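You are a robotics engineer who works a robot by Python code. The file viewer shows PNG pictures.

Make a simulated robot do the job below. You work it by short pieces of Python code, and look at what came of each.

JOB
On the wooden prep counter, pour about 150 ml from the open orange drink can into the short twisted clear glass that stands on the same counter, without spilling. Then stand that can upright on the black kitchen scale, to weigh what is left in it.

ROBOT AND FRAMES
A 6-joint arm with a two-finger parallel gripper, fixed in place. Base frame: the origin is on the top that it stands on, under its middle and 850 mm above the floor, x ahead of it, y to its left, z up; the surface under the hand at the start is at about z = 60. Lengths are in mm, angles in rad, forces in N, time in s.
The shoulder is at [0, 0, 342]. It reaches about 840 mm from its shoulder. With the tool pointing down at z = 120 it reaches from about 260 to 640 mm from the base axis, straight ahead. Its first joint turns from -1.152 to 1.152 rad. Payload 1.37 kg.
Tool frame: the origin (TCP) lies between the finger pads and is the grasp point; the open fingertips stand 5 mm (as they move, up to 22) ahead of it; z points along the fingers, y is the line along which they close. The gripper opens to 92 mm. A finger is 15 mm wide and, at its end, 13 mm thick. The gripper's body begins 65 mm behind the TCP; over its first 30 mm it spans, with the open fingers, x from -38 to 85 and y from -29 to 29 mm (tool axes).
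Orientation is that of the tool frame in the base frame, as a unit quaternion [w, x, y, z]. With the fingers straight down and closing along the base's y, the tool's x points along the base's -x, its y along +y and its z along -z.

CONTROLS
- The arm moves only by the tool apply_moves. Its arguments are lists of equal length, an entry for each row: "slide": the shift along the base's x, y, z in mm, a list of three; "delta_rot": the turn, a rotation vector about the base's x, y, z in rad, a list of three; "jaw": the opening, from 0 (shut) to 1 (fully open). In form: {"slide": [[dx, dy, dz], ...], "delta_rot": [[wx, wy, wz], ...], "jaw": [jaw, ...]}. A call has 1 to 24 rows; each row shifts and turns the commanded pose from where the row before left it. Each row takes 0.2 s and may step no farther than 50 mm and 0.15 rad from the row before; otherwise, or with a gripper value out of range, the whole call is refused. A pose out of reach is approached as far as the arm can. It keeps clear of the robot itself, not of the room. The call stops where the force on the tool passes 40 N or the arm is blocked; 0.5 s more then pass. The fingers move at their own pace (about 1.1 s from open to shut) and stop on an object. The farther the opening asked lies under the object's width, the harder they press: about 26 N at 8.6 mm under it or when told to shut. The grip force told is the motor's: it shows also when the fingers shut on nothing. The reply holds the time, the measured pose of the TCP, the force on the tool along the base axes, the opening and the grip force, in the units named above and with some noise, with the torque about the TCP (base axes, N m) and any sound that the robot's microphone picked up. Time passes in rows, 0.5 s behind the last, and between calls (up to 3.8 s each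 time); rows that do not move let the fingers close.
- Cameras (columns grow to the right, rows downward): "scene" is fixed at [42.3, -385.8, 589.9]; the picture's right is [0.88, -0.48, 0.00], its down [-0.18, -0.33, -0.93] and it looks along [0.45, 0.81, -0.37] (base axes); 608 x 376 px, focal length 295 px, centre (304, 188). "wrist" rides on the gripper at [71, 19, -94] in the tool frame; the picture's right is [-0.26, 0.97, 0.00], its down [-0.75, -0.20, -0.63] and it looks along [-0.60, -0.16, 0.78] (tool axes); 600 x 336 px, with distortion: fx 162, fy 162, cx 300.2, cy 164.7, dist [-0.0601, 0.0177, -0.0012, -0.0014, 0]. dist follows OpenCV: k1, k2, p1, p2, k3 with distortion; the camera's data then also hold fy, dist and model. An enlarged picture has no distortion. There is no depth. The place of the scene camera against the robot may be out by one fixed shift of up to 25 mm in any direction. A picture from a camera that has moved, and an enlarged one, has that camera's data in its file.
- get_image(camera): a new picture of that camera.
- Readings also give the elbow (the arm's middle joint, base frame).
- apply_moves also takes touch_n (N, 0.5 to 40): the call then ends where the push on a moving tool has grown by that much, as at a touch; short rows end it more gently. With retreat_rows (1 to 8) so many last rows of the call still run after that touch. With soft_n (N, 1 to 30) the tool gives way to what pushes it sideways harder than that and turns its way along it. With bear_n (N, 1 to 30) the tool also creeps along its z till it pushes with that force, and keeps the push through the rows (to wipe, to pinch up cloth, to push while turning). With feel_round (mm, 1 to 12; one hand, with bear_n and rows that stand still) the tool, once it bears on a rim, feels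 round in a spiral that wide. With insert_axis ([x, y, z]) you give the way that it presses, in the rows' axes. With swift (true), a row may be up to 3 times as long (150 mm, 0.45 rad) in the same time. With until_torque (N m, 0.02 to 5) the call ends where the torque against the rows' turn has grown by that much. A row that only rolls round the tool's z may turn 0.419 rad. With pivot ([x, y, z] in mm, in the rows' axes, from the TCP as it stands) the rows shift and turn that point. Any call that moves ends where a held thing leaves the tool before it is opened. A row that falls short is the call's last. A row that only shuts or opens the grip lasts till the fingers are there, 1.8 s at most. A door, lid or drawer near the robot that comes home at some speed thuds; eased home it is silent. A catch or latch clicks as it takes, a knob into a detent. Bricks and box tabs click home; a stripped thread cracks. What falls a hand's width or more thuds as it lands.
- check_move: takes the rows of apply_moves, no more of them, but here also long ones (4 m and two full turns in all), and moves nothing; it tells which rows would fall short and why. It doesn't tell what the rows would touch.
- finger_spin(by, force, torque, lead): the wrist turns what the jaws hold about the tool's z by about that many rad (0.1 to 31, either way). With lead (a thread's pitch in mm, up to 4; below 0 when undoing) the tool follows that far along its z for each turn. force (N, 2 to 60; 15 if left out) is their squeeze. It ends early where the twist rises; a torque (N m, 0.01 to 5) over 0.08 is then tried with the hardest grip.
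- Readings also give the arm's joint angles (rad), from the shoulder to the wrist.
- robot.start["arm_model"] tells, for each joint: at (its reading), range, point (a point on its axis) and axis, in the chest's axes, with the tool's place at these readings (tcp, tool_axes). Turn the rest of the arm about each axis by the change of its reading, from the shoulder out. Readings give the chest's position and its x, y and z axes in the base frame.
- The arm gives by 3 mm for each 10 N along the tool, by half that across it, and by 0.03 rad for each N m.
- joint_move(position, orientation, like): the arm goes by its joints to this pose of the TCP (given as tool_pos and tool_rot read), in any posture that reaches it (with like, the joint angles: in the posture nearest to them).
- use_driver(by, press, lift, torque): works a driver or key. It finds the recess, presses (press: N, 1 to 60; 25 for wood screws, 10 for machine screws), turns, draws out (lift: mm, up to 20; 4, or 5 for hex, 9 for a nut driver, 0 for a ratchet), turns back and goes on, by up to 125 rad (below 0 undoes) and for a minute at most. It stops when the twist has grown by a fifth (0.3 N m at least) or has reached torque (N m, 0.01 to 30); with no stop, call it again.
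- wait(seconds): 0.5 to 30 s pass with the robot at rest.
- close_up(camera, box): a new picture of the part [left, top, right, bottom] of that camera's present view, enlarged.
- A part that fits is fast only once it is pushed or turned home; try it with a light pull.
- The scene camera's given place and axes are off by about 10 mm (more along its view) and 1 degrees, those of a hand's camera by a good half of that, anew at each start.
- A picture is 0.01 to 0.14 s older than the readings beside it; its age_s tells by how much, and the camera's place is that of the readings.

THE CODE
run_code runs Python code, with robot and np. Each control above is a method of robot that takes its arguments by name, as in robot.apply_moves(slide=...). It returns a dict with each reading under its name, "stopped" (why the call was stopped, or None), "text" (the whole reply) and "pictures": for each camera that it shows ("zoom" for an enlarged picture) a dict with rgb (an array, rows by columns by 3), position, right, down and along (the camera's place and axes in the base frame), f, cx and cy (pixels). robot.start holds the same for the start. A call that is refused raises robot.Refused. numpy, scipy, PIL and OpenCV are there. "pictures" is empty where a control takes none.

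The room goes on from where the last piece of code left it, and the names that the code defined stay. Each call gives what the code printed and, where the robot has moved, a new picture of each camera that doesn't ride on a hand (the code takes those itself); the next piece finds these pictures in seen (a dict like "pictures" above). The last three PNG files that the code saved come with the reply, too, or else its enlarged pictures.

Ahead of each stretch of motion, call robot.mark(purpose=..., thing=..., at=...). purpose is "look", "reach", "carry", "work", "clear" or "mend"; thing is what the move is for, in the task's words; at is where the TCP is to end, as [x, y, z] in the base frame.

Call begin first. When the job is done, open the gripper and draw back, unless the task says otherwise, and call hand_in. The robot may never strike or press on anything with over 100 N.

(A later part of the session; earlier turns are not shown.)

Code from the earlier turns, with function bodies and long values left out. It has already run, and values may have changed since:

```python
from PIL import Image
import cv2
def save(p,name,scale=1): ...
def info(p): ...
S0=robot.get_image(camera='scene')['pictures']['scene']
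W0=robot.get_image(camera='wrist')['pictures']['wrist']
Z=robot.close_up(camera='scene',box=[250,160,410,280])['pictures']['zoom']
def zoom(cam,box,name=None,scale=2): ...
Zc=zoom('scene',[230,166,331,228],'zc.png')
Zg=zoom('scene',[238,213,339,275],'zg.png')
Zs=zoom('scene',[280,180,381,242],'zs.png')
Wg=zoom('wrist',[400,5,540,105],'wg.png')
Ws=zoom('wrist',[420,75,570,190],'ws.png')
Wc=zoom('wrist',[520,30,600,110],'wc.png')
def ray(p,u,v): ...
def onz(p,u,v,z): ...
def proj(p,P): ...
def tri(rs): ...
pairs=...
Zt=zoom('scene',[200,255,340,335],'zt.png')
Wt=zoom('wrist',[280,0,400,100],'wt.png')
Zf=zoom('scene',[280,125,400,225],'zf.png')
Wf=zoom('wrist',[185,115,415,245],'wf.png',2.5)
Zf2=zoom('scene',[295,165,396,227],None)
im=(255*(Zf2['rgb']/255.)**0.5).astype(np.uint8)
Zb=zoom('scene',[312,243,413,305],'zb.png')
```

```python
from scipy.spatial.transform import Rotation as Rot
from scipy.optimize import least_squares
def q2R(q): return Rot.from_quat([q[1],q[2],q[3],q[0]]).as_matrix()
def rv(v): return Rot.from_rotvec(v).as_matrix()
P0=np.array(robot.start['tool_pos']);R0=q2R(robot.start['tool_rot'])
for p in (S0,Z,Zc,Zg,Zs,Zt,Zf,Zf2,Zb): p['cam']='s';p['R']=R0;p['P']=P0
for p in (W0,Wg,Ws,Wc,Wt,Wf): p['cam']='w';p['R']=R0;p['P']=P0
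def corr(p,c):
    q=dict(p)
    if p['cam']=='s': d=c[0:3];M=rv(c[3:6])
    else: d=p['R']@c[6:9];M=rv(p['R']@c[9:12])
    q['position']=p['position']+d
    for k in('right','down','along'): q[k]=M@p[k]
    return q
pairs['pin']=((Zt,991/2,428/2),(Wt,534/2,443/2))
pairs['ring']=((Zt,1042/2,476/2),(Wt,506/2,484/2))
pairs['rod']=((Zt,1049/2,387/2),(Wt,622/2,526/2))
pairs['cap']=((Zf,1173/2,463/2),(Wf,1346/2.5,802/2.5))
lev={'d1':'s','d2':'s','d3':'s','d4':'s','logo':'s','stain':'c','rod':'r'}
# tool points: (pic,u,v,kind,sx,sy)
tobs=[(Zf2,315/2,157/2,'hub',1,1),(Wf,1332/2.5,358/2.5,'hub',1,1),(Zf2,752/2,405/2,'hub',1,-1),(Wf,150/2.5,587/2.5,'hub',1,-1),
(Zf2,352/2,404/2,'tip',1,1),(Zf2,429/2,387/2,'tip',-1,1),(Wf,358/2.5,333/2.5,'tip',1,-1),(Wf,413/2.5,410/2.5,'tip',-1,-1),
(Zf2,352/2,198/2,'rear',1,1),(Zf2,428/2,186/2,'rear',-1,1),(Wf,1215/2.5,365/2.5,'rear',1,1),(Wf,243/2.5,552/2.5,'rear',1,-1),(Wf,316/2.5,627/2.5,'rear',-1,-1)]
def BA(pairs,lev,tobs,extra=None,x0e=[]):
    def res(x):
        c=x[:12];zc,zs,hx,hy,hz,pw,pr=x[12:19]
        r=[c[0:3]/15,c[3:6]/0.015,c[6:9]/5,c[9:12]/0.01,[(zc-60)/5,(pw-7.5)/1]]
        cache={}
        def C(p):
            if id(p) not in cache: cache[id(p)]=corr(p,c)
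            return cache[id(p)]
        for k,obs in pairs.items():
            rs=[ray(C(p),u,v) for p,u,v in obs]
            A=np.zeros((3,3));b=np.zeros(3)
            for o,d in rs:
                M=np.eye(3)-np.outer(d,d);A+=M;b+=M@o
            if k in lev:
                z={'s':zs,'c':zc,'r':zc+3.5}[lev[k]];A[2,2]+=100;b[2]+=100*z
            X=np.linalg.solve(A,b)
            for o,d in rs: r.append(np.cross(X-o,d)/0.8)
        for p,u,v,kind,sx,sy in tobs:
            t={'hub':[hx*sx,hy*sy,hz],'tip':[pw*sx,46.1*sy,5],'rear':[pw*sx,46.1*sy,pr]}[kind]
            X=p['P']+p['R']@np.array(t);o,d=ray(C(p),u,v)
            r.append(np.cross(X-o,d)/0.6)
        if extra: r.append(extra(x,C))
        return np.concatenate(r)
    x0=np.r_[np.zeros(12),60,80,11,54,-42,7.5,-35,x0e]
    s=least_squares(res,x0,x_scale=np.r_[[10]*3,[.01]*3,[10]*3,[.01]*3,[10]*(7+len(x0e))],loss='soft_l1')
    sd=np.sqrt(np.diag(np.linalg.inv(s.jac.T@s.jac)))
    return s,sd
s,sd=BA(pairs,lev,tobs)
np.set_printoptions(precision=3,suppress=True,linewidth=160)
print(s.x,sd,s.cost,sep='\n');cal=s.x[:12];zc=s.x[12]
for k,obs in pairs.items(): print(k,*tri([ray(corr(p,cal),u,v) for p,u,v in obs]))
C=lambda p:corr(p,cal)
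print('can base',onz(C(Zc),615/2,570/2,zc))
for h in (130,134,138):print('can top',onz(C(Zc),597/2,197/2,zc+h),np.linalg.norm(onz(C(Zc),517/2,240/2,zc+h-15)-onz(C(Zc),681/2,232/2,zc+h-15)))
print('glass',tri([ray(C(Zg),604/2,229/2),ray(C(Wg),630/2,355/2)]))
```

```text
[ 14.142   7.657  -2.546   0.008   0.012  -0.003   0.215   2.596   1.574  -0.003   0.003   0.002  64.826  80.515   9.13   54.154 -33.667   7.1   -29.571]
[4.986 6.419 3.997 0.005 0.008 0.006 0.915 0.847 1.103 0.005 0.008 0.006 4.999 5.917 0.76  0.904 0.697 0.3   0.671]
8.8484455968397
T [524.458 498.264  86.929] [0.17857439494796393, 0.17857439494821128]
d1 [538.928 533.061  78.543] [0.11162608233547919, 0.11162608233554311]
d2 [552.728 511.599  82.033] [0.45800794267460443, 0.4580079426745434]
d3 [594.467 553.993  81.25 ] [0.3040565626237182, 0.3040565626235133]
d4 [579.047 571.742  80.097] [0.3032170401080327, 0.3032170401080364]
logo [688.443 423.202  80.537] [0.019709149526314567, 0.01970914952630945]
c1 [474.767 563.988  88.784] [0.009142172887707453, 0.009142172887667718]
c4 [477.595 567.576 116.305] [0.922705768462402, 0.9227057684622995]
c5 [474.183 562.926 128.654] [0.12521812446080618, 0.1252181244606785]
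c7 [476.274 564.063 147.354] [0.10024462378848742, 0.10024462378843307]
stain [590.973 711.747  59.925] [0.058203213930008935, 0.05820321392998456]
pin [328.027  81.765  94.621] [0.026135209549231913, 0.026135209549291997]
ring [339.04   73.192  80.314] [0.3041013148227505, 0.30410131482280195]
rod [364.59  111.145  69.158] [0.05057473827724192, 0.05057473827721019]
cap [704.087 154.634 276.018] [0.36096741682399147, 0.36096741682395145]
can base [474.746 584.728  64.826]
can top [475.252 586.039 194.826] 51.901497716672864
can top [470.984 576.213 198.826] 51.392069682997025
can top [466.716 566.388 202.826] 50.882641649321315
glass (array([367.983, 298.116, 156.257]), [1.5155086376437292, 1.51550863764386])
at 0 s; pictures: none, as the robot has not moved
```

```python
am=robot.start['arm_model'];CH=np.array([0,0,341.7])
JI=[0,1,3,4,5,6];q_at=np.array(am['at'])[JI];rng=np.array(am['range'])[JI]
pts=np.array(am['point'])[JI];axs=np.array(am['axis'])[JI];axs/=np.linalg.norm(axs,axis=1)[:,None]
def FK(q):
    P=np.array(am['tcp']);R=np.array(am['tool_axes']).T
    for i in range(5,-1,-1):
        M=rv(axs[i]*(q[i]-q_at[i]));P=pts[i]+M@(P-pts[i]);R=M@R
    return P+CH,R
def IK(P,R,q0):
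    f=lambda q:(lambda a:np.r_[(a[0]-P)/200,Rot.from_matrix(a[1]@R.T).as_rotvec()])(FK(q))
    s=least_squares(f,q0);return s.x,np.linalg.norm(s.fun)
D=np.radians
def Rg(az,th): # azimuth, pitch below horizontal, camera underneath
    z=np.array([np.cos(D(az))*np.cos(D(th)),np.sin(D(az))*np.cos(D(th)),-np.sin(D(th))]);y=np.array([-np.sin(D(az)),np.cos(D(az)),0])
    return np.stack([np.cross(y,z),y,z],1)
u2=lambda a:np.array([np.cos(D(a)),np.sin(D(a)),0]);ez=np.array([0,0,1.])
can=np.array([473,582,63.]);gl=np.array([367,297,155.])
Zo=zoom('scene',[268,175,292,190],None)
print(info(Zo)); save(Zo,'zo.png',2)
for th in (30,35,40):
  for az in (35,42,50):
    R=Rg(az,th);q,e=IK(can+ez*68,R,[-.9,.9,1,0,-.8,0]);print('grasp',th,az,q,round(e,4))
th,az=35,42;R=Rg(az,th);qg,_=IK(can+ez*68,R,[-.9,.9,1,0,-.8,0])
for pd in (-48,-65,-80):
    q=qg;print('pour dir',pd)
    for t in (0,30,60,80,95):
        d=u2(pd);M=rv(np.cross(ez,d)*D(t));Rt=M@Rg(pd+90,th)
        lip=gl-d*15+ez*np.interp(t,[0,30,60,90],[100,55,28,16])
        P=lip-M@(ez*66+d*25);q,e=IK(P,Rt,q);print(t,P,q,round(e,4))
print(rng)
# camera body extents in tool frame
for uv in [(270,255),(205,185),(207,148),(288,92),(350,195)]:
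    o,d=ray(C(Zf),uv[0]/2,uv[1]/2);n=R0@np.array([-.26,.97,0]);X=o+d*((P0-o)@n)/(d@n);print(uv,R0.T@(X-P0))
for uv in [(180,455),(335,245),(925,302),(870,530)]: print('scale',onz(C(Zs),uv[0]/2,uv[1]/2,80.5))
```

```text
{'position': array([  42.3, -385.8,  589.9]), 'right': array([ 0.877, -0.479,  0.   ]), 'down': array([-0.178, -0.326, -0.928]), 'along': array([ 0.445,  0.815, -0.372]), 'f': 4726.8, 'cx': 688.0, 'cy': 276.0, 'age_s': 0.028}
grasp 30 35 [-0.966  1.356  0.924  1.11  -0.343 -0.902] 0.0
grasp 30 42 [-0.933  1.337  0.972  0.706 -0.268 -0.587] 0.0
grasp 30 50 [-0.893  1.329  0.992  0.077 -0.228 -0.065] 0.0
grasp 35 35 [-0.961  1.354  0.871  1.527 -0.285 -1.319] 0.0
grasp 35 42 [-0.93   1.334  0.918  1.208 -0.172 -1.089] 0.0
grasp 35 50 [-0.893  1.326  0.939  0.193 -0.085 -0.181] 0.0
grasp 40 35 [-0.955  1.362  0.795  2.056 -0.296 -1.848] 0.0
grasp 40 42 [-0.926  1.342  0.844  2.125 -0.174 -2.007] 0.0
grasp 40 50 [-0.892  1.334  0.865 -0.208  0.072  0.22 ] 0.0
pour dir -48
0 [340.235 326.726 189.   ] [-0.781  0.761  2.334  0.05  -0.913 -0.003] 0.0
30 [320.395 348.761 165.342] [-0.698  0.887  2.307 -0.361 -1.1    0.592] 0.0
60 [310.353 359.913 171.651] [-0.617  0.997  2.263 -0.644 -1.374  1.055] 0.0
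80 [310.567 359.676 188.159] [-0.574  1.059  2.229 -0.758 -1.577  1.326] 0.0
95 [314.426 355.389 201.657] [-0.552  1.107  2.201 -0.803 -1.737  1.523] 0.0
pour dir -65
0 [350.095 333.252 189.   ] [-0.912  0.776  2.247  0.52  -0.855 -0.072] 0.0
30 [337.564 360.125 165.342] [-0.841  0.89   2.261  0.067 -1.061  0.615] 0.0
60 [331.222 373.726 171.651] [-0.766  0.997  2.257 -0.21  -1.39   1.104] 0.0
80 [331.357 373.437 188.159] [-0.725  1.06   2.244 -0.314 -1.626  1.377] 0.0
95 [333.795 368.209 201.657] [-0.703  1.109  2.226 -0.352 -1.803  1.576] 0.0
pour dir -80
0 [360.054 336.392 189.   ] [-0.988  0.803  2.12   0.95  -0.821 -0.217] 0.0
30 [354.905 365.592 165.342] [-0.937  0.901  2.166  0.445 -0.983  0.577] 0.0
60 [352.299 380.372 171.651] [-0.882  0.999  2.193  0.16  -1.33   1.137] 0.0
80 [352.355 380.057 188.159] [-0.85   1.059  2.197  0.071 -1.585  1.435] 0.0
95 [353.356 374.376 201.657] [-0.833  1.107  2.189  0.05  -1.774  1.65 ] 0.0
[[-1.117  1.117]
 [-1.466  2.059]
 [ 0.035  2.566]
 [-2.862  2.862]
 [-2.007  2.007]
 [-3.002  3.002]]
(270, 255) [ 79.455  21.297 -89.961]
(205, 185) [  92.536   24.803 -106.315]
(207, 148) [  91.847   24.619 -114.171]
(288, 92) [  74.872   20.069 -124.82 ]
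(350, 195) [  62.256   16.687 -101.781]
scale [491.23  496.274  80.5  ]
scale [610.095 609.461  80.5  ]
scale [756.909 468.395  80.5  ]
scale [644.468 351.447  80.5  ]
at 0 s; pictures: zo.png
```

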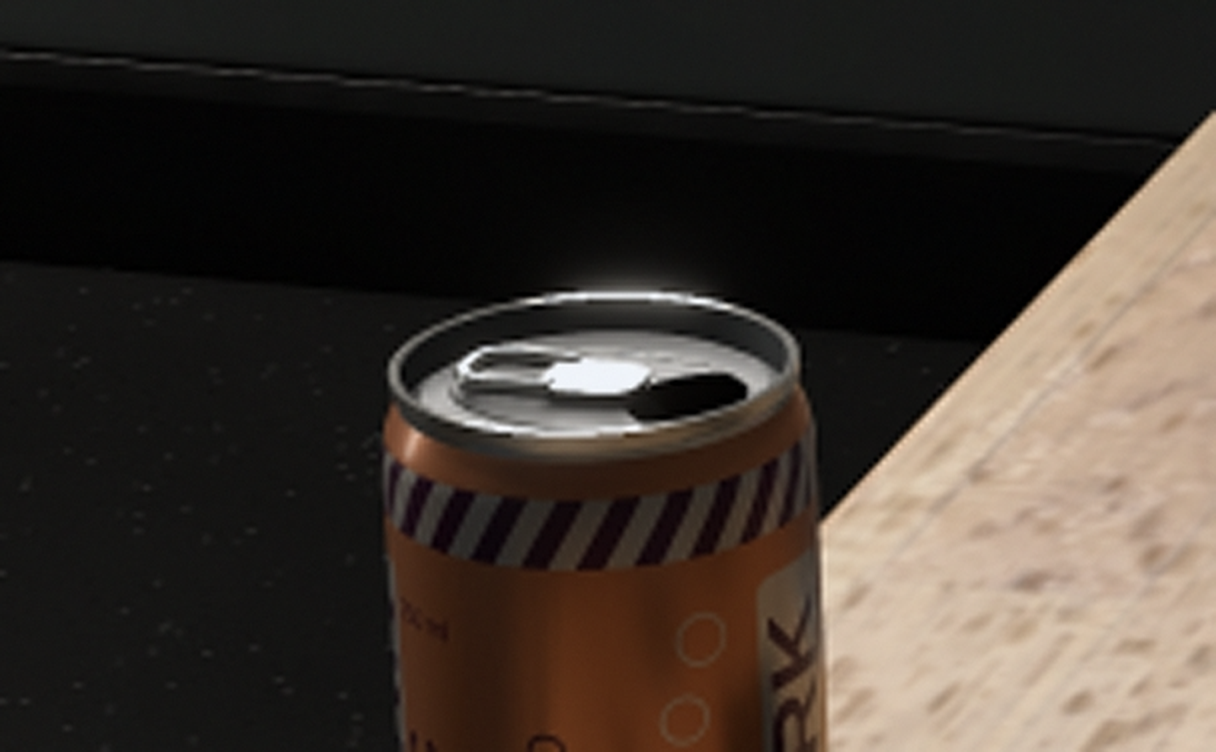

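```python
Zo['cam']='s';Zo['R']=R0;Zo['P']=P0
ct=onz(C(Zo),595/2,365/2,197);print('top',ct)
for nm,uv,z in [('tabend',(455,370),195),('tabnose',(650,381),195),('hole',(688,398),192.5),('lidc',(598,388),192.5)]:
    X=onz(C(Zo),uv[0]/2,uv[1]/2,z)-ct;print(nm,X,np.degrees(np.arctan2(X[1],X[0])))
for P,az,th in [(can+ez*68,42,25),(can+ez*68,38,25),(can+ez*68-Rg(42,25)[:,2]*70,42,25),(can+ez*130,42,25),([628,476,149],37,25),([628,476,200],37,25),(u2(50.9)*640+ez*250,50.9,33),(u2(50.9)*640+ez*250,50.9,30)]:
    print(P,az,th,*IK(np.array(P),Rg(az,th),[-.9,.9,1,0,-.8,0]))
cmdP=np.array([342.9,11.0,364.9]);cmdR=R0.copy()
def rows_for(poses,jaws):
    P,R=cmdP,cmdR;sl=[];dr=[]
    for Pn,Rn in poses:
        sl.append((np.array(Pn)-P).tolist());dr.append(Rot.from_matrix(Rn@R.T).as_rotvec().tolist());P,R=np.array(Pn),Rn
    if np.isscalar(jaws): jaws=[jaws]*len(sl)
    return dict(slide=sl,delta_rot=dr,jaw=[float(j) for j in jaws])
def ease(n,a=0.3):
    t=(np.arange(n)+.5)/n;v=np.sin(np.pi/2*np.clip(np.minimum(t,1-t)/a,0,1));return np.cumsum(v)/v.sum()
log=[]
def go(poses,jaws,**kw):
    global cmdP,cmdR,last
    rw=rows_for(poses,jaws);r=robot.apply_moves(**rw,**kw);last=r;log.append(r)
    if r['stopped'] is None: cmdP,cmdR=np.array(poses[-1][0],float),poses[-1][1]
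    else: cmdP,cmdR=np.array(r['tool_pos']),q2R(r['tool_rot'])
    print(r['text'],'| stopped:',r['stopped']);return r
qL,_=IK(u2(51.5)*640+ez*250,Rg(51.5,30),[-.9,.9,1,0,-.8,0])
qL[3]=0;qL[5]=0
path=[FK(q_at+(qL-q_at)*s_) for s_ in ease(16)]
path=[(P,Rot.from_matrix(R).as_matrix()) for P,R in path]
rw=rows_for(path,1.0)
print(np.linalg.norm(rw['slide'],axis=1),np.linalg.norm(rw['delta_rot'],axis=1));print(np.array([p for p,_ in path]))
print(robot.check_move(**rw)['text'])
```

```text
top [472.885 580.475 197.   ]
tabend [-12.799  11.919  -2.   ] 137.0385318647647
tabnose [ 5.481 -3.323 -2.   ] -31.22777012560804
hole [ 9.643 -4.714 -4.5  ] -26.05462868604983
lidc [ 1.896  3.803 -4.5  ] 63.5010053597425
[473. 582. 131.] 42 25 [-0.935  1.349  1.008  0.505 -0.386 -0.387] 8.071828630170408e-13
[473. 582. 131.] 38 25 [-0.956  1.358  0.984  0.713 -0.411 -0.544] 1.4203628562800851e-12
[425.854 539.549 160.583] 42 25 [-0.96   1.139  1.437  0.375 -0.592 -0.218] 7.684401227078987e-09
[473. 582. 193.] 42 25 [-0.935  1.211  1.087  0.586 -0.335 -0.474] 1.9967172329167984e-13
[628, 476, 149] 37 25 [-0.649  1.439  0.707  0.023 -0.139 -0.021] 6.312321296201476e-10
[628, 476, 200] 37 25 [-0.649  1.322  0.788  0.031 -0.103 -0.029] 3.04900793443217e-11
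[403.633 496.67  250.   ] 50.9 33 [-0.888  0.825  1.673 -0.    -0.351  0.   ] 1.5423244519985527e-10
[403.633 496.67  250.   ] 50.9 30 [-0.888  0.833  1.699 -0.    -0.437  0.   ] 1.8935821662300262e-10
[ 6.811 19.27  30.135 38.101 42.227 43.028 43.589 44.11  44.592 45.034 45.435 45.576 41.997 33.829 21.926  7.59 ] [0.019 0.052 0.08  0.1   0.109 0.11  0.11  0.11  0.11  0.11  0.11  0.109 0.1   0.08  0.051 0.018]
[[347.725  15.373 362.903]
 [361.329  27.772 357.202]
 [381.224  48.708 348.601]
 [403.768  77.631 338.258]
 [425.064 112.459 327.462]
 [442.499 150.42  317.145]
 [455.543 190.842 307.354]
 [463.852 233.157 298.077]
 [467.159 276.75  289.295]
 [465.279 320.971 280.985]
 [458.117 365.143 273.117]
 [445.743 408.373 265.689]
 [429.904 446.725 259.21 ]
 [414.188 476.263 254.214]
 [402.657 494.645 251.072]
 [398.427 500.855 250.   ]]
every row is in reach
at 0 s; pictures: scene
```

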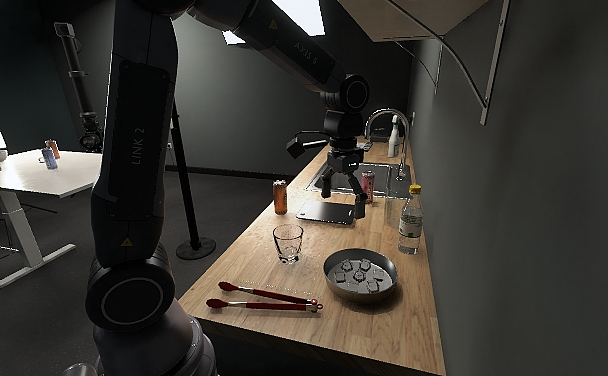

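```python
qL,_=IK(u2(51.7)*635+ez*285,Rg(51.7,36),[-.9,.9,1,0,-.8,0]);print(qL)
qL[3]=0;qL[5]=0
path=[FK(q_at+(qL-q_at)*s_) for s_ in ease(16)]
path=[(P,Rot.from_matrix(R).as_matrix()) for P,R in path]
print(robot.check_move(**rows_for(path,1.0))['text'])
robot.mark(purpose='reach',thing='open orange drink can',at=[473,582,131])
r=go(path,1.0)
def tag(p,cam):
    p['cam']=cam[0];p['R']=q2R(last['tool_rot']);p['P']=np.array(last['tool_pos']);return p
def pic(cam,name=None,scale=2.5):
    p=tag(robot.get_image(camera=cam)['pictures'][cam],cam)
    if name: save(p,name,scale)
    return p
def zoom(cam,box,name=None,scale=2,gamma=1):
    p=tag(robot.close_up(camera=cam,box=[int(round(b)) for b in box])['pictures']['zoom'],cam)
    if name: save({'rgb':(255*(p['rgb']/255.)**gamma).astype(np.uint8)},name,scale)
    return p
W1=pic('wrist','w1.png');print(info(W1))
u,v=proj(C(W1),can+ez*134)[0];print(u,v)
W1t=zoom('wrist',[u-50,v-28,u+50,v+28],'w1t.png')
```

```text
[-0.902  0.742  1.654 -0.001 -0.197  0.   ]
every row is in reach
t: 3.7
tool_pos: [392.3, 496.5, 284.4]
tool_rot: [0.41, -0.388, 0.801, 0.197]
ft_force: [-0.2, 0.1, -0.1]
ft_torque: [0.0, 0.01, 0.02]
width: 92.2
grip_force: 0.0
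joint angles: [-0.902, 0.744, 0.0, 1.662, 0.017, -0.208, -0.017]
elbow: [162.2, 207.9, 586.4]
joints allow a turn about the tool's z of: [2.967, -2.967]
chest position: [-0.3, 0.2, 341.7]
chest axes: [[1.0, 0.0, 0.0], [0.0, 1.0, 0.0], [0.0, 0.0, 1.0]] | stopped: None
{'position': array([305.1, 416.3, 281.2]), 'right': array([-0.661,  0.721,  0.209]), 'down': array([ 0.117, -0.176,  0.978]), 'along': array([0.741, 0.67 , 0.031]), 'f': 162.0, 'cx': 300.2, 'cy': 164.7, 'fy': 162.0, 'dist': array([-0.06 ,  0.018, -0.001, -0.001,  0.   ]), 'model': 'radial', 'age_s': 0.042, 'cam': 'w', 'R': array([[-0.362, -0.784,  0.504],
       [-0.46 ,  0.621,  0.634],
       [-0.81 , -0.003, -0.586]]), 'P': array([392.3, 496.5, 284.4])}
291.9234188659661 102.98314580825536
at 4 s; pictures: scene, w1.png, w1t.png
```

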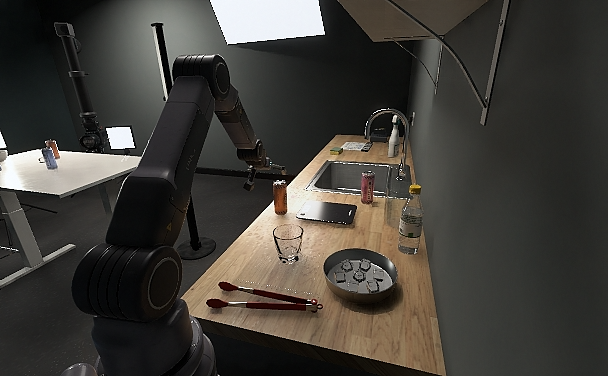

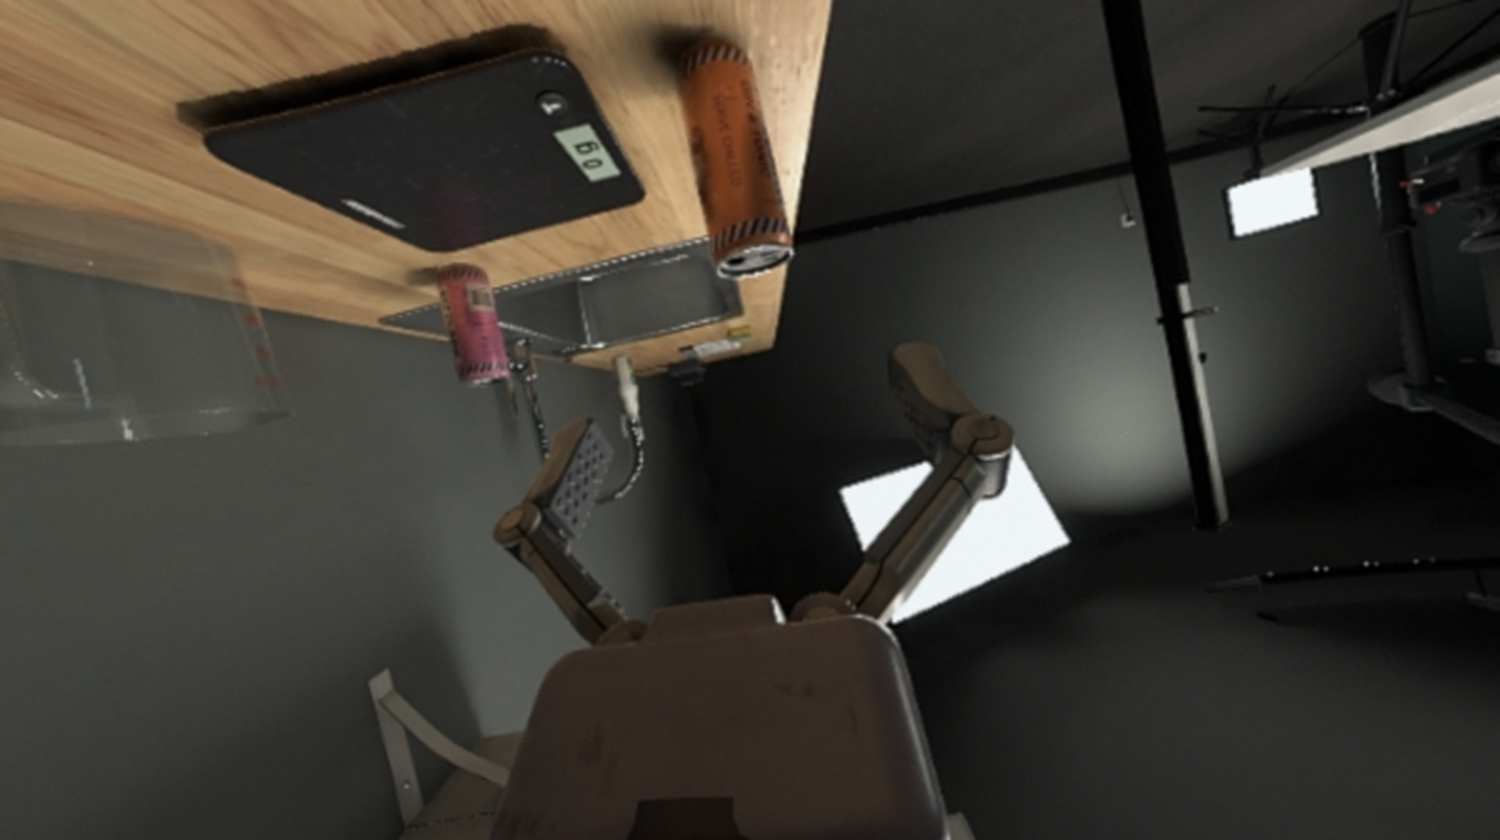

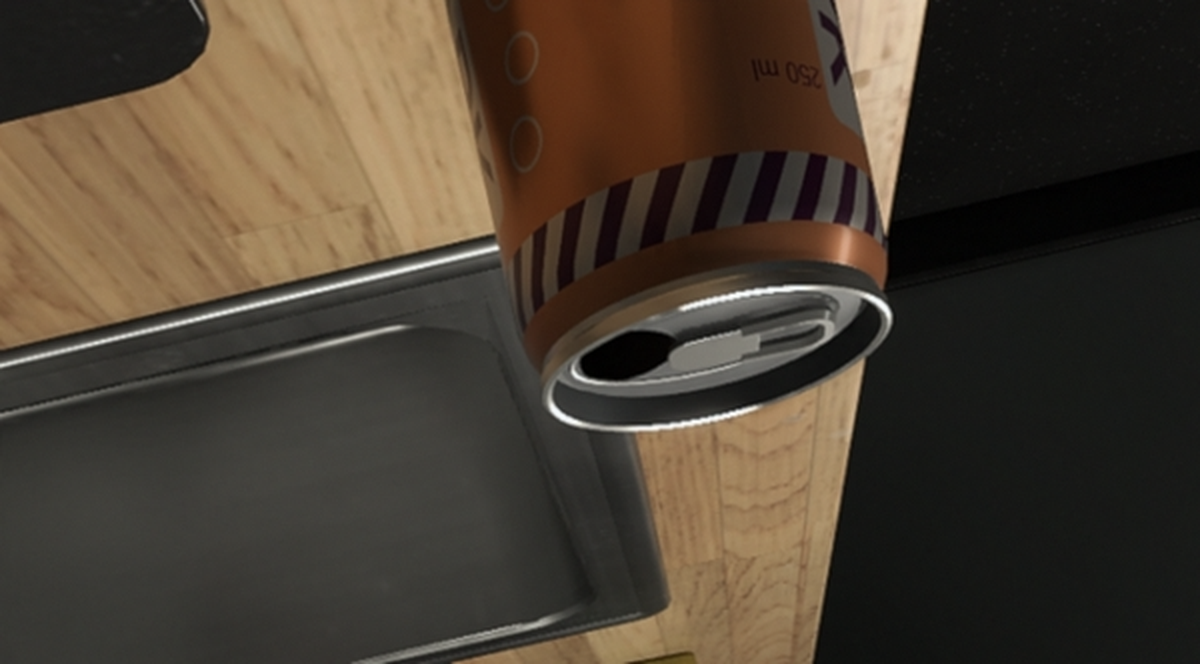

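```python
W1c=zoom('wrist',[205,8,345,86],'w1c.png');print(info(W1c))
W1s=zoom('wrist',[75,5,265,112],'w1s.png')
Z1f=zoom('scene',[225,148,326,210],'z1f.png',gamma=0.5)
```

```text
{'position': array([305.1, 416.3, 281.2]), 'right': array([-0.661,  0.721,  0.209]), 'down': array([ 0.117, -0.176,  0.978]), 'along': array([0.741, 0.67 , 0.031]), 'f': 638.8, 'cx': 403.1, 'cy': 646.2, 'age_s': 0.042, 'cam': 'w', 'R': array([[-0.362, -0.784,  0.504],
       [-0.46 ,  0.621,  0.634],
       [-0.81 , -0.003, -0.586]]), 'P': array([392.3, 496.5, 284.4])}
at 4 s; pictures: w1c.png, w1s.png, z1f.png
```

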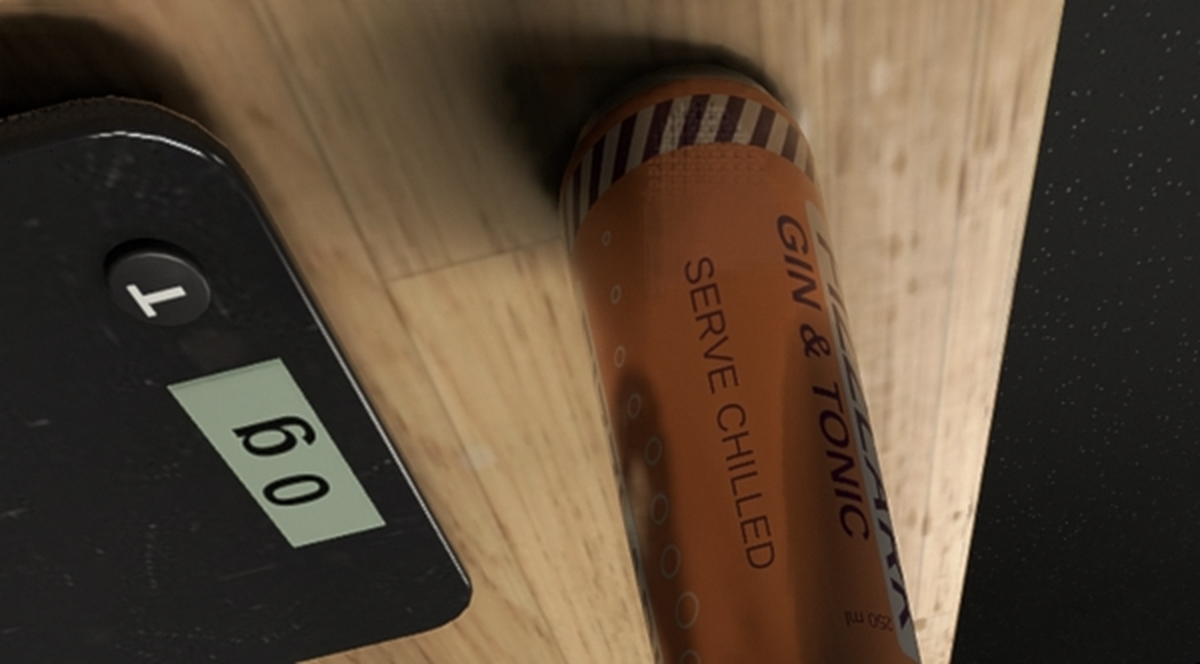

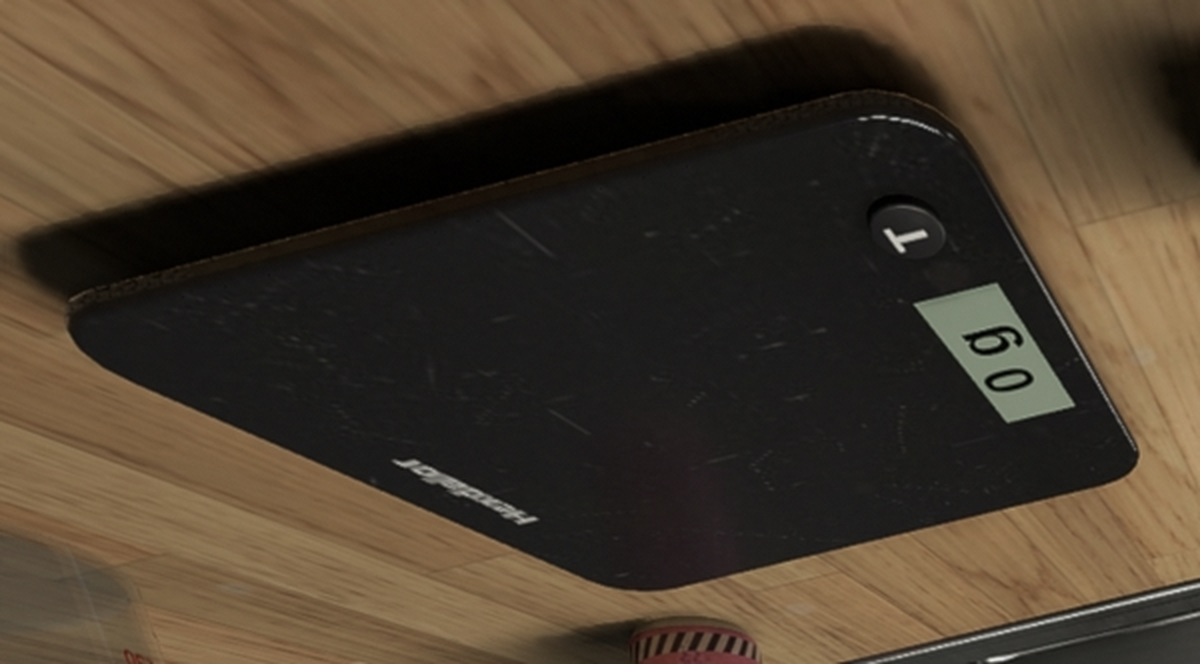

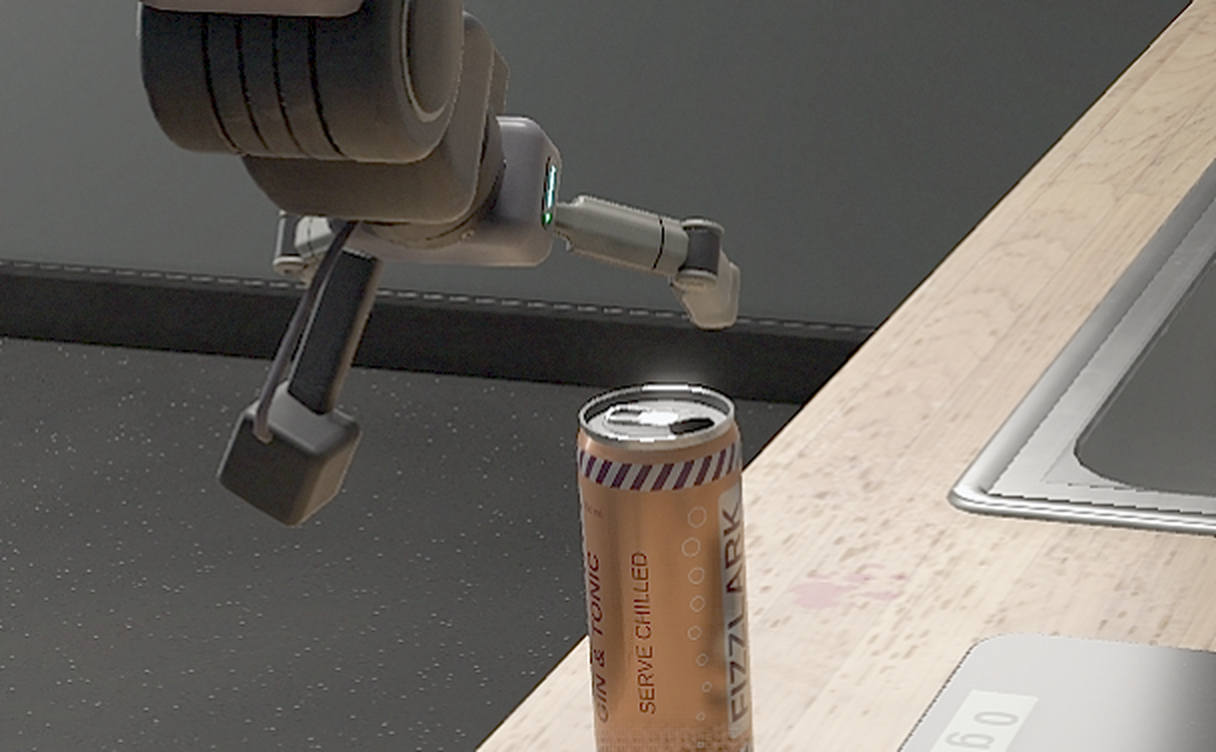

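```python
def add(k,*o): pairs[k]=tuple(pairs.get(k,()))+tuple((p,u/2,v/2) for p,u,v in o)
add('T',(W1c,158,296));add('d1',(W1c,280,358));add('d2',(W1c,167,385));add('d3',(W1c,295,547));add('d4',(W1c,386,524))
add('logo',(W1s,469,493));add('c1',(W1c,606,238));add('c5',(W1c,654,450));add('c7',(W1c,670,561))
pairs['c4']=((Z1f,351,330),(Wc,937/2,390/2),(W1c,317,202.5))
add('c9',(Z1f,697,517),(W1t,526,143));add('top',(Zo,595,365),(W1t,718,359))
tobs+= [(Z1f,701/2,222/2,'hub',-1,-1)]
s,sd=BA(pairs,lev,tobs)
print(s.x,sd,s.cost,sep='\n');cal=s.x[:12];zc=s.x[12];zs=s.x[13]
for k,obs in pairs.items(): X,e=tri([ray(corr(p,cal),u,v) for p,u,v in obs]);print(k,X,np.array(e))
def fitcirc(obs,x0):
    def f(x):
        r=[]
        for p,uvs in obs:
            q=C(p);a=np.linspace(0,2*np.pi,1500);c=proj(q,x[:3]+x[3]*np.stack([np.cos(a),np.sin(a),0*a],1))
            for uv in uvs:
                uv=np.array(uv)/2;i=np.argmin(np.linalg.norm(c[:-1]-uv,axis=1));t=c[i+1]-c[i];t/=np.linalg.norm(t);d=uv-c[i];r.append(t[0]*d[1]-t[1]*d[0])
        return r
    s=least_squares(f,x0,diff_step=1e-4);return s.x,np.sqrt(np.mean(s.fun**2))
canrim=[(Zc,[(518,201),(677,194),(597,170),(597,224)]),(W1t,[(543,400),(892,315),(620,432),(770,285),(680,303),(760,411),(590,345),(850,365)])]
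print('can rim',fitcirc(canrim,[465,590,195,25]))
glrim=[(Zg,[(418,238),(790,218),(610,136),(590,323),(470,172),(745,164),(470,300),(740,289)]),(Wg,[(852,220),(770,134),(418,470),(520,560),(690,488),(800,372),(520,268),(450,365),(650,168)])]
print('glass rim',fitcirc(glrim,[367,297,155,45]))
```

```text
[ 10.436  -6.78   -3.413   0.02    0.011   0.004   1.849   1.9    -0.731  -0.016   0.002  -0.004  58.476  78.195   8.401  56.278 -33.38    7.254 -30.359]
[2.734 2.353 2.53  0.001 0.004 0.003 0.675 0.684 0.791 0.002 0.005 0.002 2.606 1.672 0.476 0.549 0.64  0.288 0.577]
14.854640642138442
T [531.273 523.847  80.982] [0.077 0.936 0.936]
d1 [541.416 551.412  77.863] [0.342 0.294 0.123]
d2 [558.256 534.201  78.03 ] [0.403 0.31  0.101]
d3 [600.357 576.99   78.54 ] [0.174 0.063 0.173]
d4 [583.661 593.926  78.3  ] [0.475 0.582 0.23 ]
logo [695.768 440.218  78.208] [0.277 0.226 0.074]
c1 [477.259 587.015  86.187] [0.144 0.113 0.249]
c4 [479.746 587.155 116.045] [0.141 0.063 0.139]
c5 [477.346 587.343 126.156] [0.173 0.163 0.025]
c7 [478.914 586.789 146.315] [0.206 0.143 0.125]
stain [597.405 743.226  57.011] [0.263 0.263]
pin [328.109  87.454  87.667] [0.329 0.329]
ring [339.463  78.897  72.921] [0.016 0.016]
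rod [365.49  118.207  61.917] [0.202 0.202]
cap [712.457 161.658 275.564] [0.214 0.214]
c9 [480.285 587.084 166.232] [0.042 0.042]
top [480.143 614.602 192.875] [0.1 0.1]
can rim (array([480.322, 614.404, 193.297,  25.355]), np.float64(0.946479780692068))
glass rim (array([370.915, 311.756, 151.945,  45.824]), np.float64(0.7247471333481226))
at 4 s; pictures: none, as the robot has not moved
```

```python
can=np.array([480.2,614.4,59.]);gl=np.array([371,311.8,152.]);ct=np.array([480.2,614.4,193.3])
for nm,a,b in [('hole',(688,398),(628,355)),('tabnose',(650,381),(668,360)),('tabend',(455,370),(833,323))]:
    X,e=tri([ray(C(Zo),a[0]/2,a[1]/2),ray(C(W1t),b[0]/2,b[1]/2)]);print(nm,X-ct,e,np.degrees(np.arctan2(*(X-ct)[1::-1])))
for z in(188.3,189.3):
  print([ (onz(C(W1t),u/2,v/2,z)-ct)[:2] for u,v in [(579,366),(600,379),(640,374),(676,345),(650,330),(610,340)]])
t=onz(C(W1t),668/2,360/2,191)-onz(C(W1t),833/2,323/2,191);print(np.degrees(np.arctan2(t[1],t[0])))
# body width
q=C(W1c)
for uv in [(566,230),(640,600),(818,190),(920,660)]:
    o,d=ray(q,uv[0]/2,uv[1]/2);n=np.cross(d,ez);n/=np.linalg.norm(n);print('r',(can-o)@n)
def line(p,a,b,z): return onz(C(p),a[0]/2,a[1]/2,z)[:2],onz(C(p),b[0]/2,b[1]/2,z)[:2]
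L=[line(W1s,(150,296),(820,124),zs),line(W1s,(985,175),(1125,425),zs),line(W1s,(1090,486),(720,578),zs),line(W1s,(570,570),(130,378),zs)]
cs=[]
for i in range(4):
    a,b=L[i];c,d=L[(i+1)%4];t=np.linalg.solve(np.stack([b-a,c-d],1),c-a);cs.append(a+t[0]*(b-a))
cs=np.array(cs);print(cs,cs.mean(0))
for th in (22,25):
  for P,az in [(can+ez*68,44),(can+ez*68,48),(can+ez*110-u2(52)*15,44),([633,494,147],38),([633,494,190],38)]:
    print(P,az,th,*IK(np.array(P),Rg(az,th),[-.9,.9,1,0,-.8,0]))
# camera body corners
for uv in [(293,525),(218,478),(360,432)]:
    o,d=ray(C(Z1f),uv[0]/2,uv[1]/2);print(uv,[Z1f['R'].T@(o+d*k-Z1f['P']) for k in (880,890,900)])
```

```text
hole [ 8.097 -9.001 -3.488] [0.1732319782157289, 0.17323197821578473] -48.023549935464
tabnose [ 5.204 -4.295 -2.082] [0.07014738568058651, 0.07014738568058906] -39.535667858078554
tabend [-15.542   7.513  -0.081] [0.20722083702440977, 0.207220837024473] 154.20042122643525
[array([ 15.802, -11.422]), array([19.299, -4.425]), array([16.418,  1.061]), array([ 6.217, -0.942]), array([ 2.754, -9.166]), array([  6.976, -13.022])]
[array([ 13.695, -13.457]), array([17.154, -6.535]), array([14.304, -1.109]), array([ 4.215, -3.091]), array([  0.79 , -11.225]), array([  4.966, -15.039])]
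-46.31485630727962
r -25.19486557572275
r -26.682386136568457
r 25.981274856857002
r 26.21830063368622
[[493.65  520.787]
 [610.75  638.082]
 [765.788 487.478]
 [646.712 367.692]] [629.225 503.51 ]
[480.2 614.4 127. ] 44 22 [-0.949  1.474  0.748  0.58  -0.309 -0.49 ] 2.777403335087605e-10
[480.2 614.4 127. ] 48 22 [-0.928  1.467  0.766  0.298 -0.289 -0.253] 1.418511012221884e-10
[470.965 602.58  169.   ] 44 22 [-0.95   1.315  0.97   0.49  -0.364 -0.394] 3.0628290286773395e-13
[633, 494, 147] 38 22 [-0.662  1.539  0.511 -0.008 -0.096  0.008] 2.0342326024786727e-12
[633, 494, 190] 38 22 [-0.662  1.421  0.627 -0.008 -0.093  0.008] 5.333175245983815e-15
[480.2 614.4 127. ] 44 25 [-0.948  1.467  0.726  0.742 -0.242 -0.65 ] 7.71038203226839e-15
[480.2 614.4 127. ] 48 25 [-0.928  1.46   0.745  0.396 -0.212 -0.35 ] 1.5036510085749895e-09
[470.965 602.58  169.   ] 44 25 [-0.949  1.307  0.95   0.601 -0.292 -0.504] 4.678891244784446e-12
[633, 494, 147] 38 25 [-0.663  1.545  0.462 -1.002 -0.001  1.001] 4.6225764827899835e-10
[633, 494, 190] 38 25 [-0.663  1.426  0.582 -1.218 -0.001  1.218] 8.373828662412355e-13
(293, 525) [array([  97.268,   17.173, -108.568]), array([ 95.106,  20.626, -99.435]), array([ 92.944,  24.079, -90.303])]
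(218, 478) [array([  88.536,   34.364, -117.414]), array([  86.275,   38.012, -108.382]), array([ 84.013,  41.66 , -99.35 ])]
(360, 432) [array([  73.38 ,    2.994, -109.343]), array([  70.947,    6.285, -100.219]), array([ 68.513,   9.577, -91.095])]
at 4 s; pictures: none, as the robot has not moved
```

```python
TH=21;AZ=45;G=can+ez*72;RG=Rg(AZ,TH)
def bez(ps,t):
    ps=[np.array(p,float) for p in ps]
    while len(ps)>1: ps=[a+(b-a)*t for a,b in zip(ps,ps[1:])]
    return ps[0]
def slerp(Ra,Rb,t): return rv(Rot.from_matrix(Rb@Ra.T).as_rotvec()*t)@Ra
sm=lambda t:(lambda t:t*t*(3-2*t))(np.clip(t,0,1))
ctrl=[cmdP,G-RG[:,2]*115+ez*20,G-RG[:,2]*55,G]
path=[(bez(ctrl,t),Rg(51.7+(AZ-51.7)*sm(t/0.75),36+(TH-36)*np.sin(np.pi/2*min(t/0.8,1)))) for t in ease(13,0.4)]
rw=rows_for(path,1.0);print(np.linalg.norm(rw['slide'],axis=1))
q=qL
for P,R in path:
    q,e=IK(P,R,q);print(P,q,(P-G)@u2(AZ),(P-G)@u2(AZ+90))
ck=robot.check_move(**rw)['text'];print(ck)
assert 'every row' in ck
robot.mark(purpose='reach',thing='open orange drink can',at=G.tolist())
r=go(path,1.0)
W2=pic('wrist','w2.png')
Z2=zoom('scene',[230,166,331,240],'z2.png',gamma=0.6)
```

```text
[ 4.93  13.957 20.764 24.646 25.631 24.32  22.716 21.378 19.809 16.854 12.782  7.951  2.695]
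[394.123 500.28  280.51 ] [-0.904  0.755  1.653  0.006 -0.217 -0.005] -141.56093110801055 -19.829352874151276
[395.964 505.979 267.904] [-0.909  0.792  1.646  0.028 -0.272 -0.022] -136.22963785879003 -17.10144732477272
[399.564 514.881 249.493] [-0.917  0.851  1.626  0.062 -0.348 -0.045] -127.3890631757704 -13.352331347296582
[405.293 526.148 228.335] [-0.928  0.925  1.586  0.109 -0.429 -0.074] -115.37086130578223 -9.436125269679426
[413.076 538.72  207.398] [-0.939  1.007  1.522  0.162 -0.495 -0.104] -100.97831271730341 -6.050071932487667
[422.285 551.474 188.851] [-0.948  1.087  1.439  0.216 -0.535 -0.136] -85.44723380741333 -3.543365973432134
[432.516 564.104 172.982] [-0.954  1.163  1.34   0.265 -0.548 -0.17 ] -69.28262344715769 -1.846911522059072
[443.523 576.588 159.565] [-0.956  1.235  1.228  0.308 -0.533 -0.206] -52.67213424948255 -0.8025305560318563
[454.8   588.633 148.604] [-0.954  1.303  1.106  0.338 -0.49  -0.24 ] -36.18060183199667 -0.26006371032896186
[465.09  599.213 140.464] [-0.95   1.364  0.984  0.373 -0.432 -0.283] -21.423424107445555 -0.0544697074288443
[473.238 607.43  135.035] [-0.947  1.415  0.875  0.418 -0.378 -0.333] -9.851697865630308 -0.005365884154606309
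[478.425 612.625 131.98 ] [-0.945  1.451  0.798  0.46  -0.34  -0.379] -2.5107048073899167 -8.980428475980472e-05
[480.2 614.4 131. ] [-0.944  1.464  0.769  0.478 -0.326 -0.399] 0.0 0.0
every row is in reach
t: 6.7
tool_pos: [480.5, 615.2, 131.5]
tool_rot: [0.521, -0.318, 0.762, 0.218]
ft_force: [-0.6, 0.6, -0.2]
ft_torque: [-0.01, 0.03, -0.01]
width: 92.2
grip_force: 0.1
joint angles: [-0.942, 1.464, 0.0, 0.763, 0.473, -0.316, -0.396]
elbow: [209.8, 292.3, 352.3]
joints allow a turn about the tool's z of: [3.316, -2.618]
chest position: [-0.3, 0.2, 341.7]
chest axes: [[1.0, 0.0, 0.0], [0.0, 1.0, 0.0], [0.0, 0.0, 1.0]] | stopped: None
at 7 s; pictures: scene, w2.png, z2.png
```

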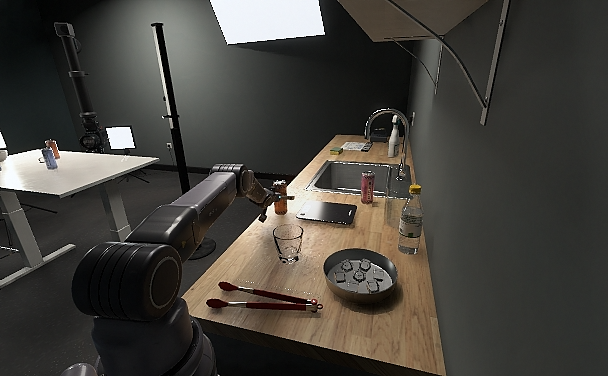

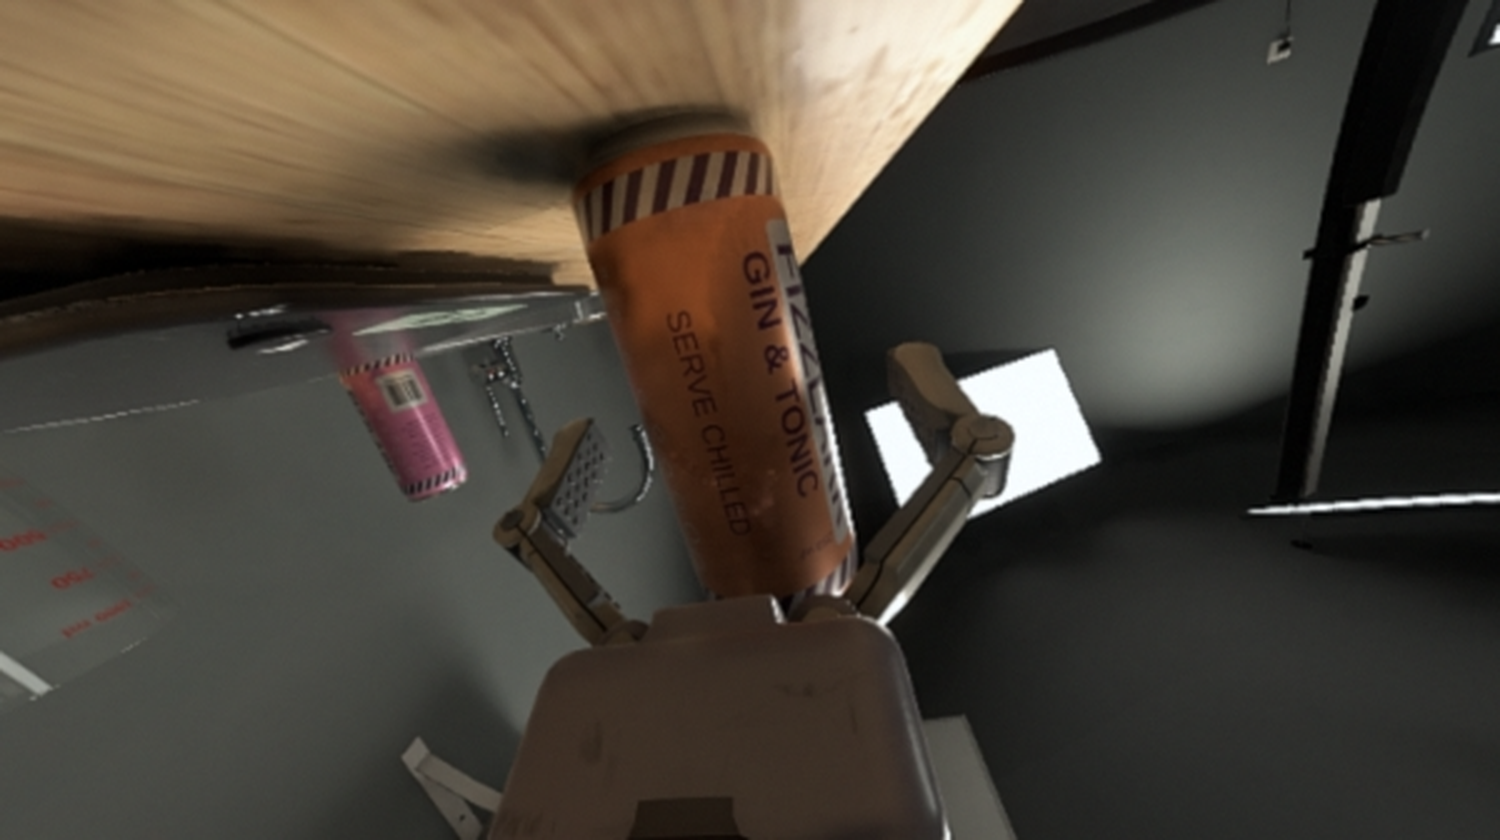

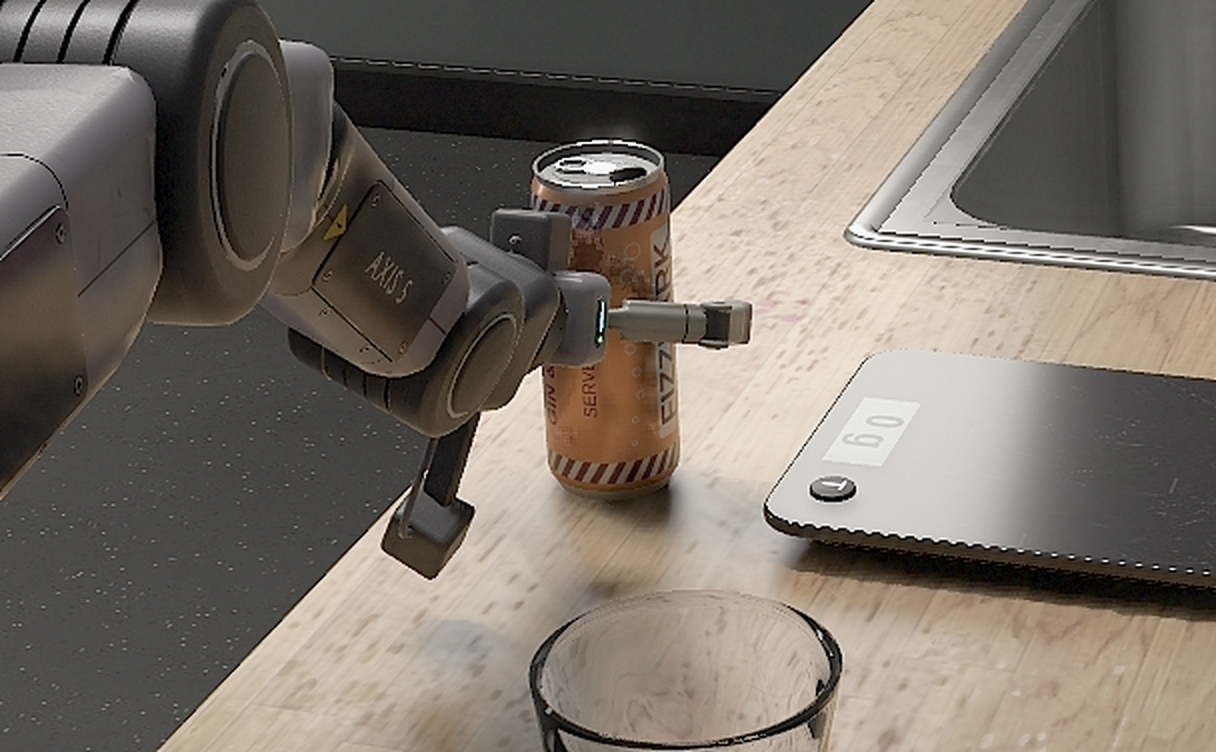

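```python
q=C(W2)
for uv in [(587,250),(690,540),(786,215),(856,540)]:
    o,d=ray(q,uv[0]/2.5,uv[1]/2.5);n=np.cross(d,ez);n/=np.linalg.norm(n);print('r',(can-o)@n,(W2['P']-o)@n)
r=robot.wait(seconds=2);last=r;print(r['text']);print({k:v for k,v in r.items() if k not in('text','pictures')})
tare=r
```

```text
r -27.38732134294552 -28.022263580890048
r -26.60722664440732 -27.2381736609834
r 24.35783369297029 24.037003200552675
r 24.776225576551127 24.45833921790937
t: 8.7
tool_pos: [480.3, 615.2, 131.4]
tool_rot: [0.521, -0.318, 0.762, 0.218]
ft_force: [-0.8, 0.0, -0.4]
mean force: [-0.04, -0.03, -0.06]
ft_torque: [0.01, 0.0, 0.01]
width: 92.2
grip_force: 0.1
joint angles: [-0.942, 1.464, 0.0, 0.764, 0.471, -0.318, -0.394]
elbow: [209.8, 292.3, 352.3]
chest position: [-0.3, 0.2, 341.7]
chest axes: [[1.0, 0.0, 0.0], [0.0, 1.0, 0.0], [0.0, 0.0, 1.0]]
{'stopped': None, 't': 8.7, 'tool_pos': [480.3, 615.2, 131.4], 'tool_rot': [0.521, -0.318, 0.762, 0.218], 'ft_force': [-0.8, 0.0, -0.4], 'mean force': [-0.04, -0.03, -0.06], 'ft_torque': [0.01, 0.0, 0.01], 'width': 92.2, 'grip_force': 0.1, 'joint angles': [-0.942, 1.464, 0.0, 0.764, 0.471, -0.318, -0.394], 'elbow': [209.8, 292.3, 352.3], 'chest position': [-0.3, 0.2, 341.7], 'chest axes': [[1.0, 0.0, 0.0], [0.0, 1.0, 0.0], [0.0, 0.0, 1.0]]}
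at 9 s; pictures: scene
```

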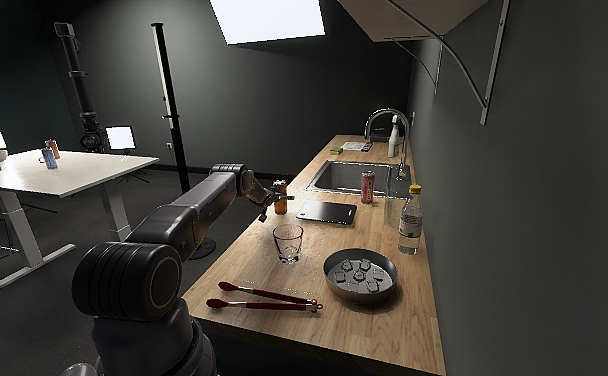

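```python
JAW=47/92
r=go([(cmdP,cmdR)],JAW)
W3=pic('wrist','w3.png')
```

```text
t: 9.7
tool_pos: [480.3, 615.2, 131.5]
tool_rot: [0.521, -0.318, 0.762, 0.218]
ft_force: [-0.3, -1.0, 0.7]
mean force: [-0.24, 0.0, 0.05]
ft_torque: [-0.02, 0.04, -0.01]
width: 50.1
grip_force: 7.6
joint angles: [-0.942, 1.464, 0.0, 0.764, 0.471, -0.318, -0.394]
elbow: [209.8, 292.3, 352.3]
joints allow a turn about the tool's z of: [3.316, -2.618]
chest position: [-0.3, 0.2, 341.7]
chest axes: [[1.0, 0.0, 0.0], [0.0, 1.0, 0.0], [0.0, 0.0, 1.0]] | stopped: None
at 10 s; pictures: scene, w3.png
```

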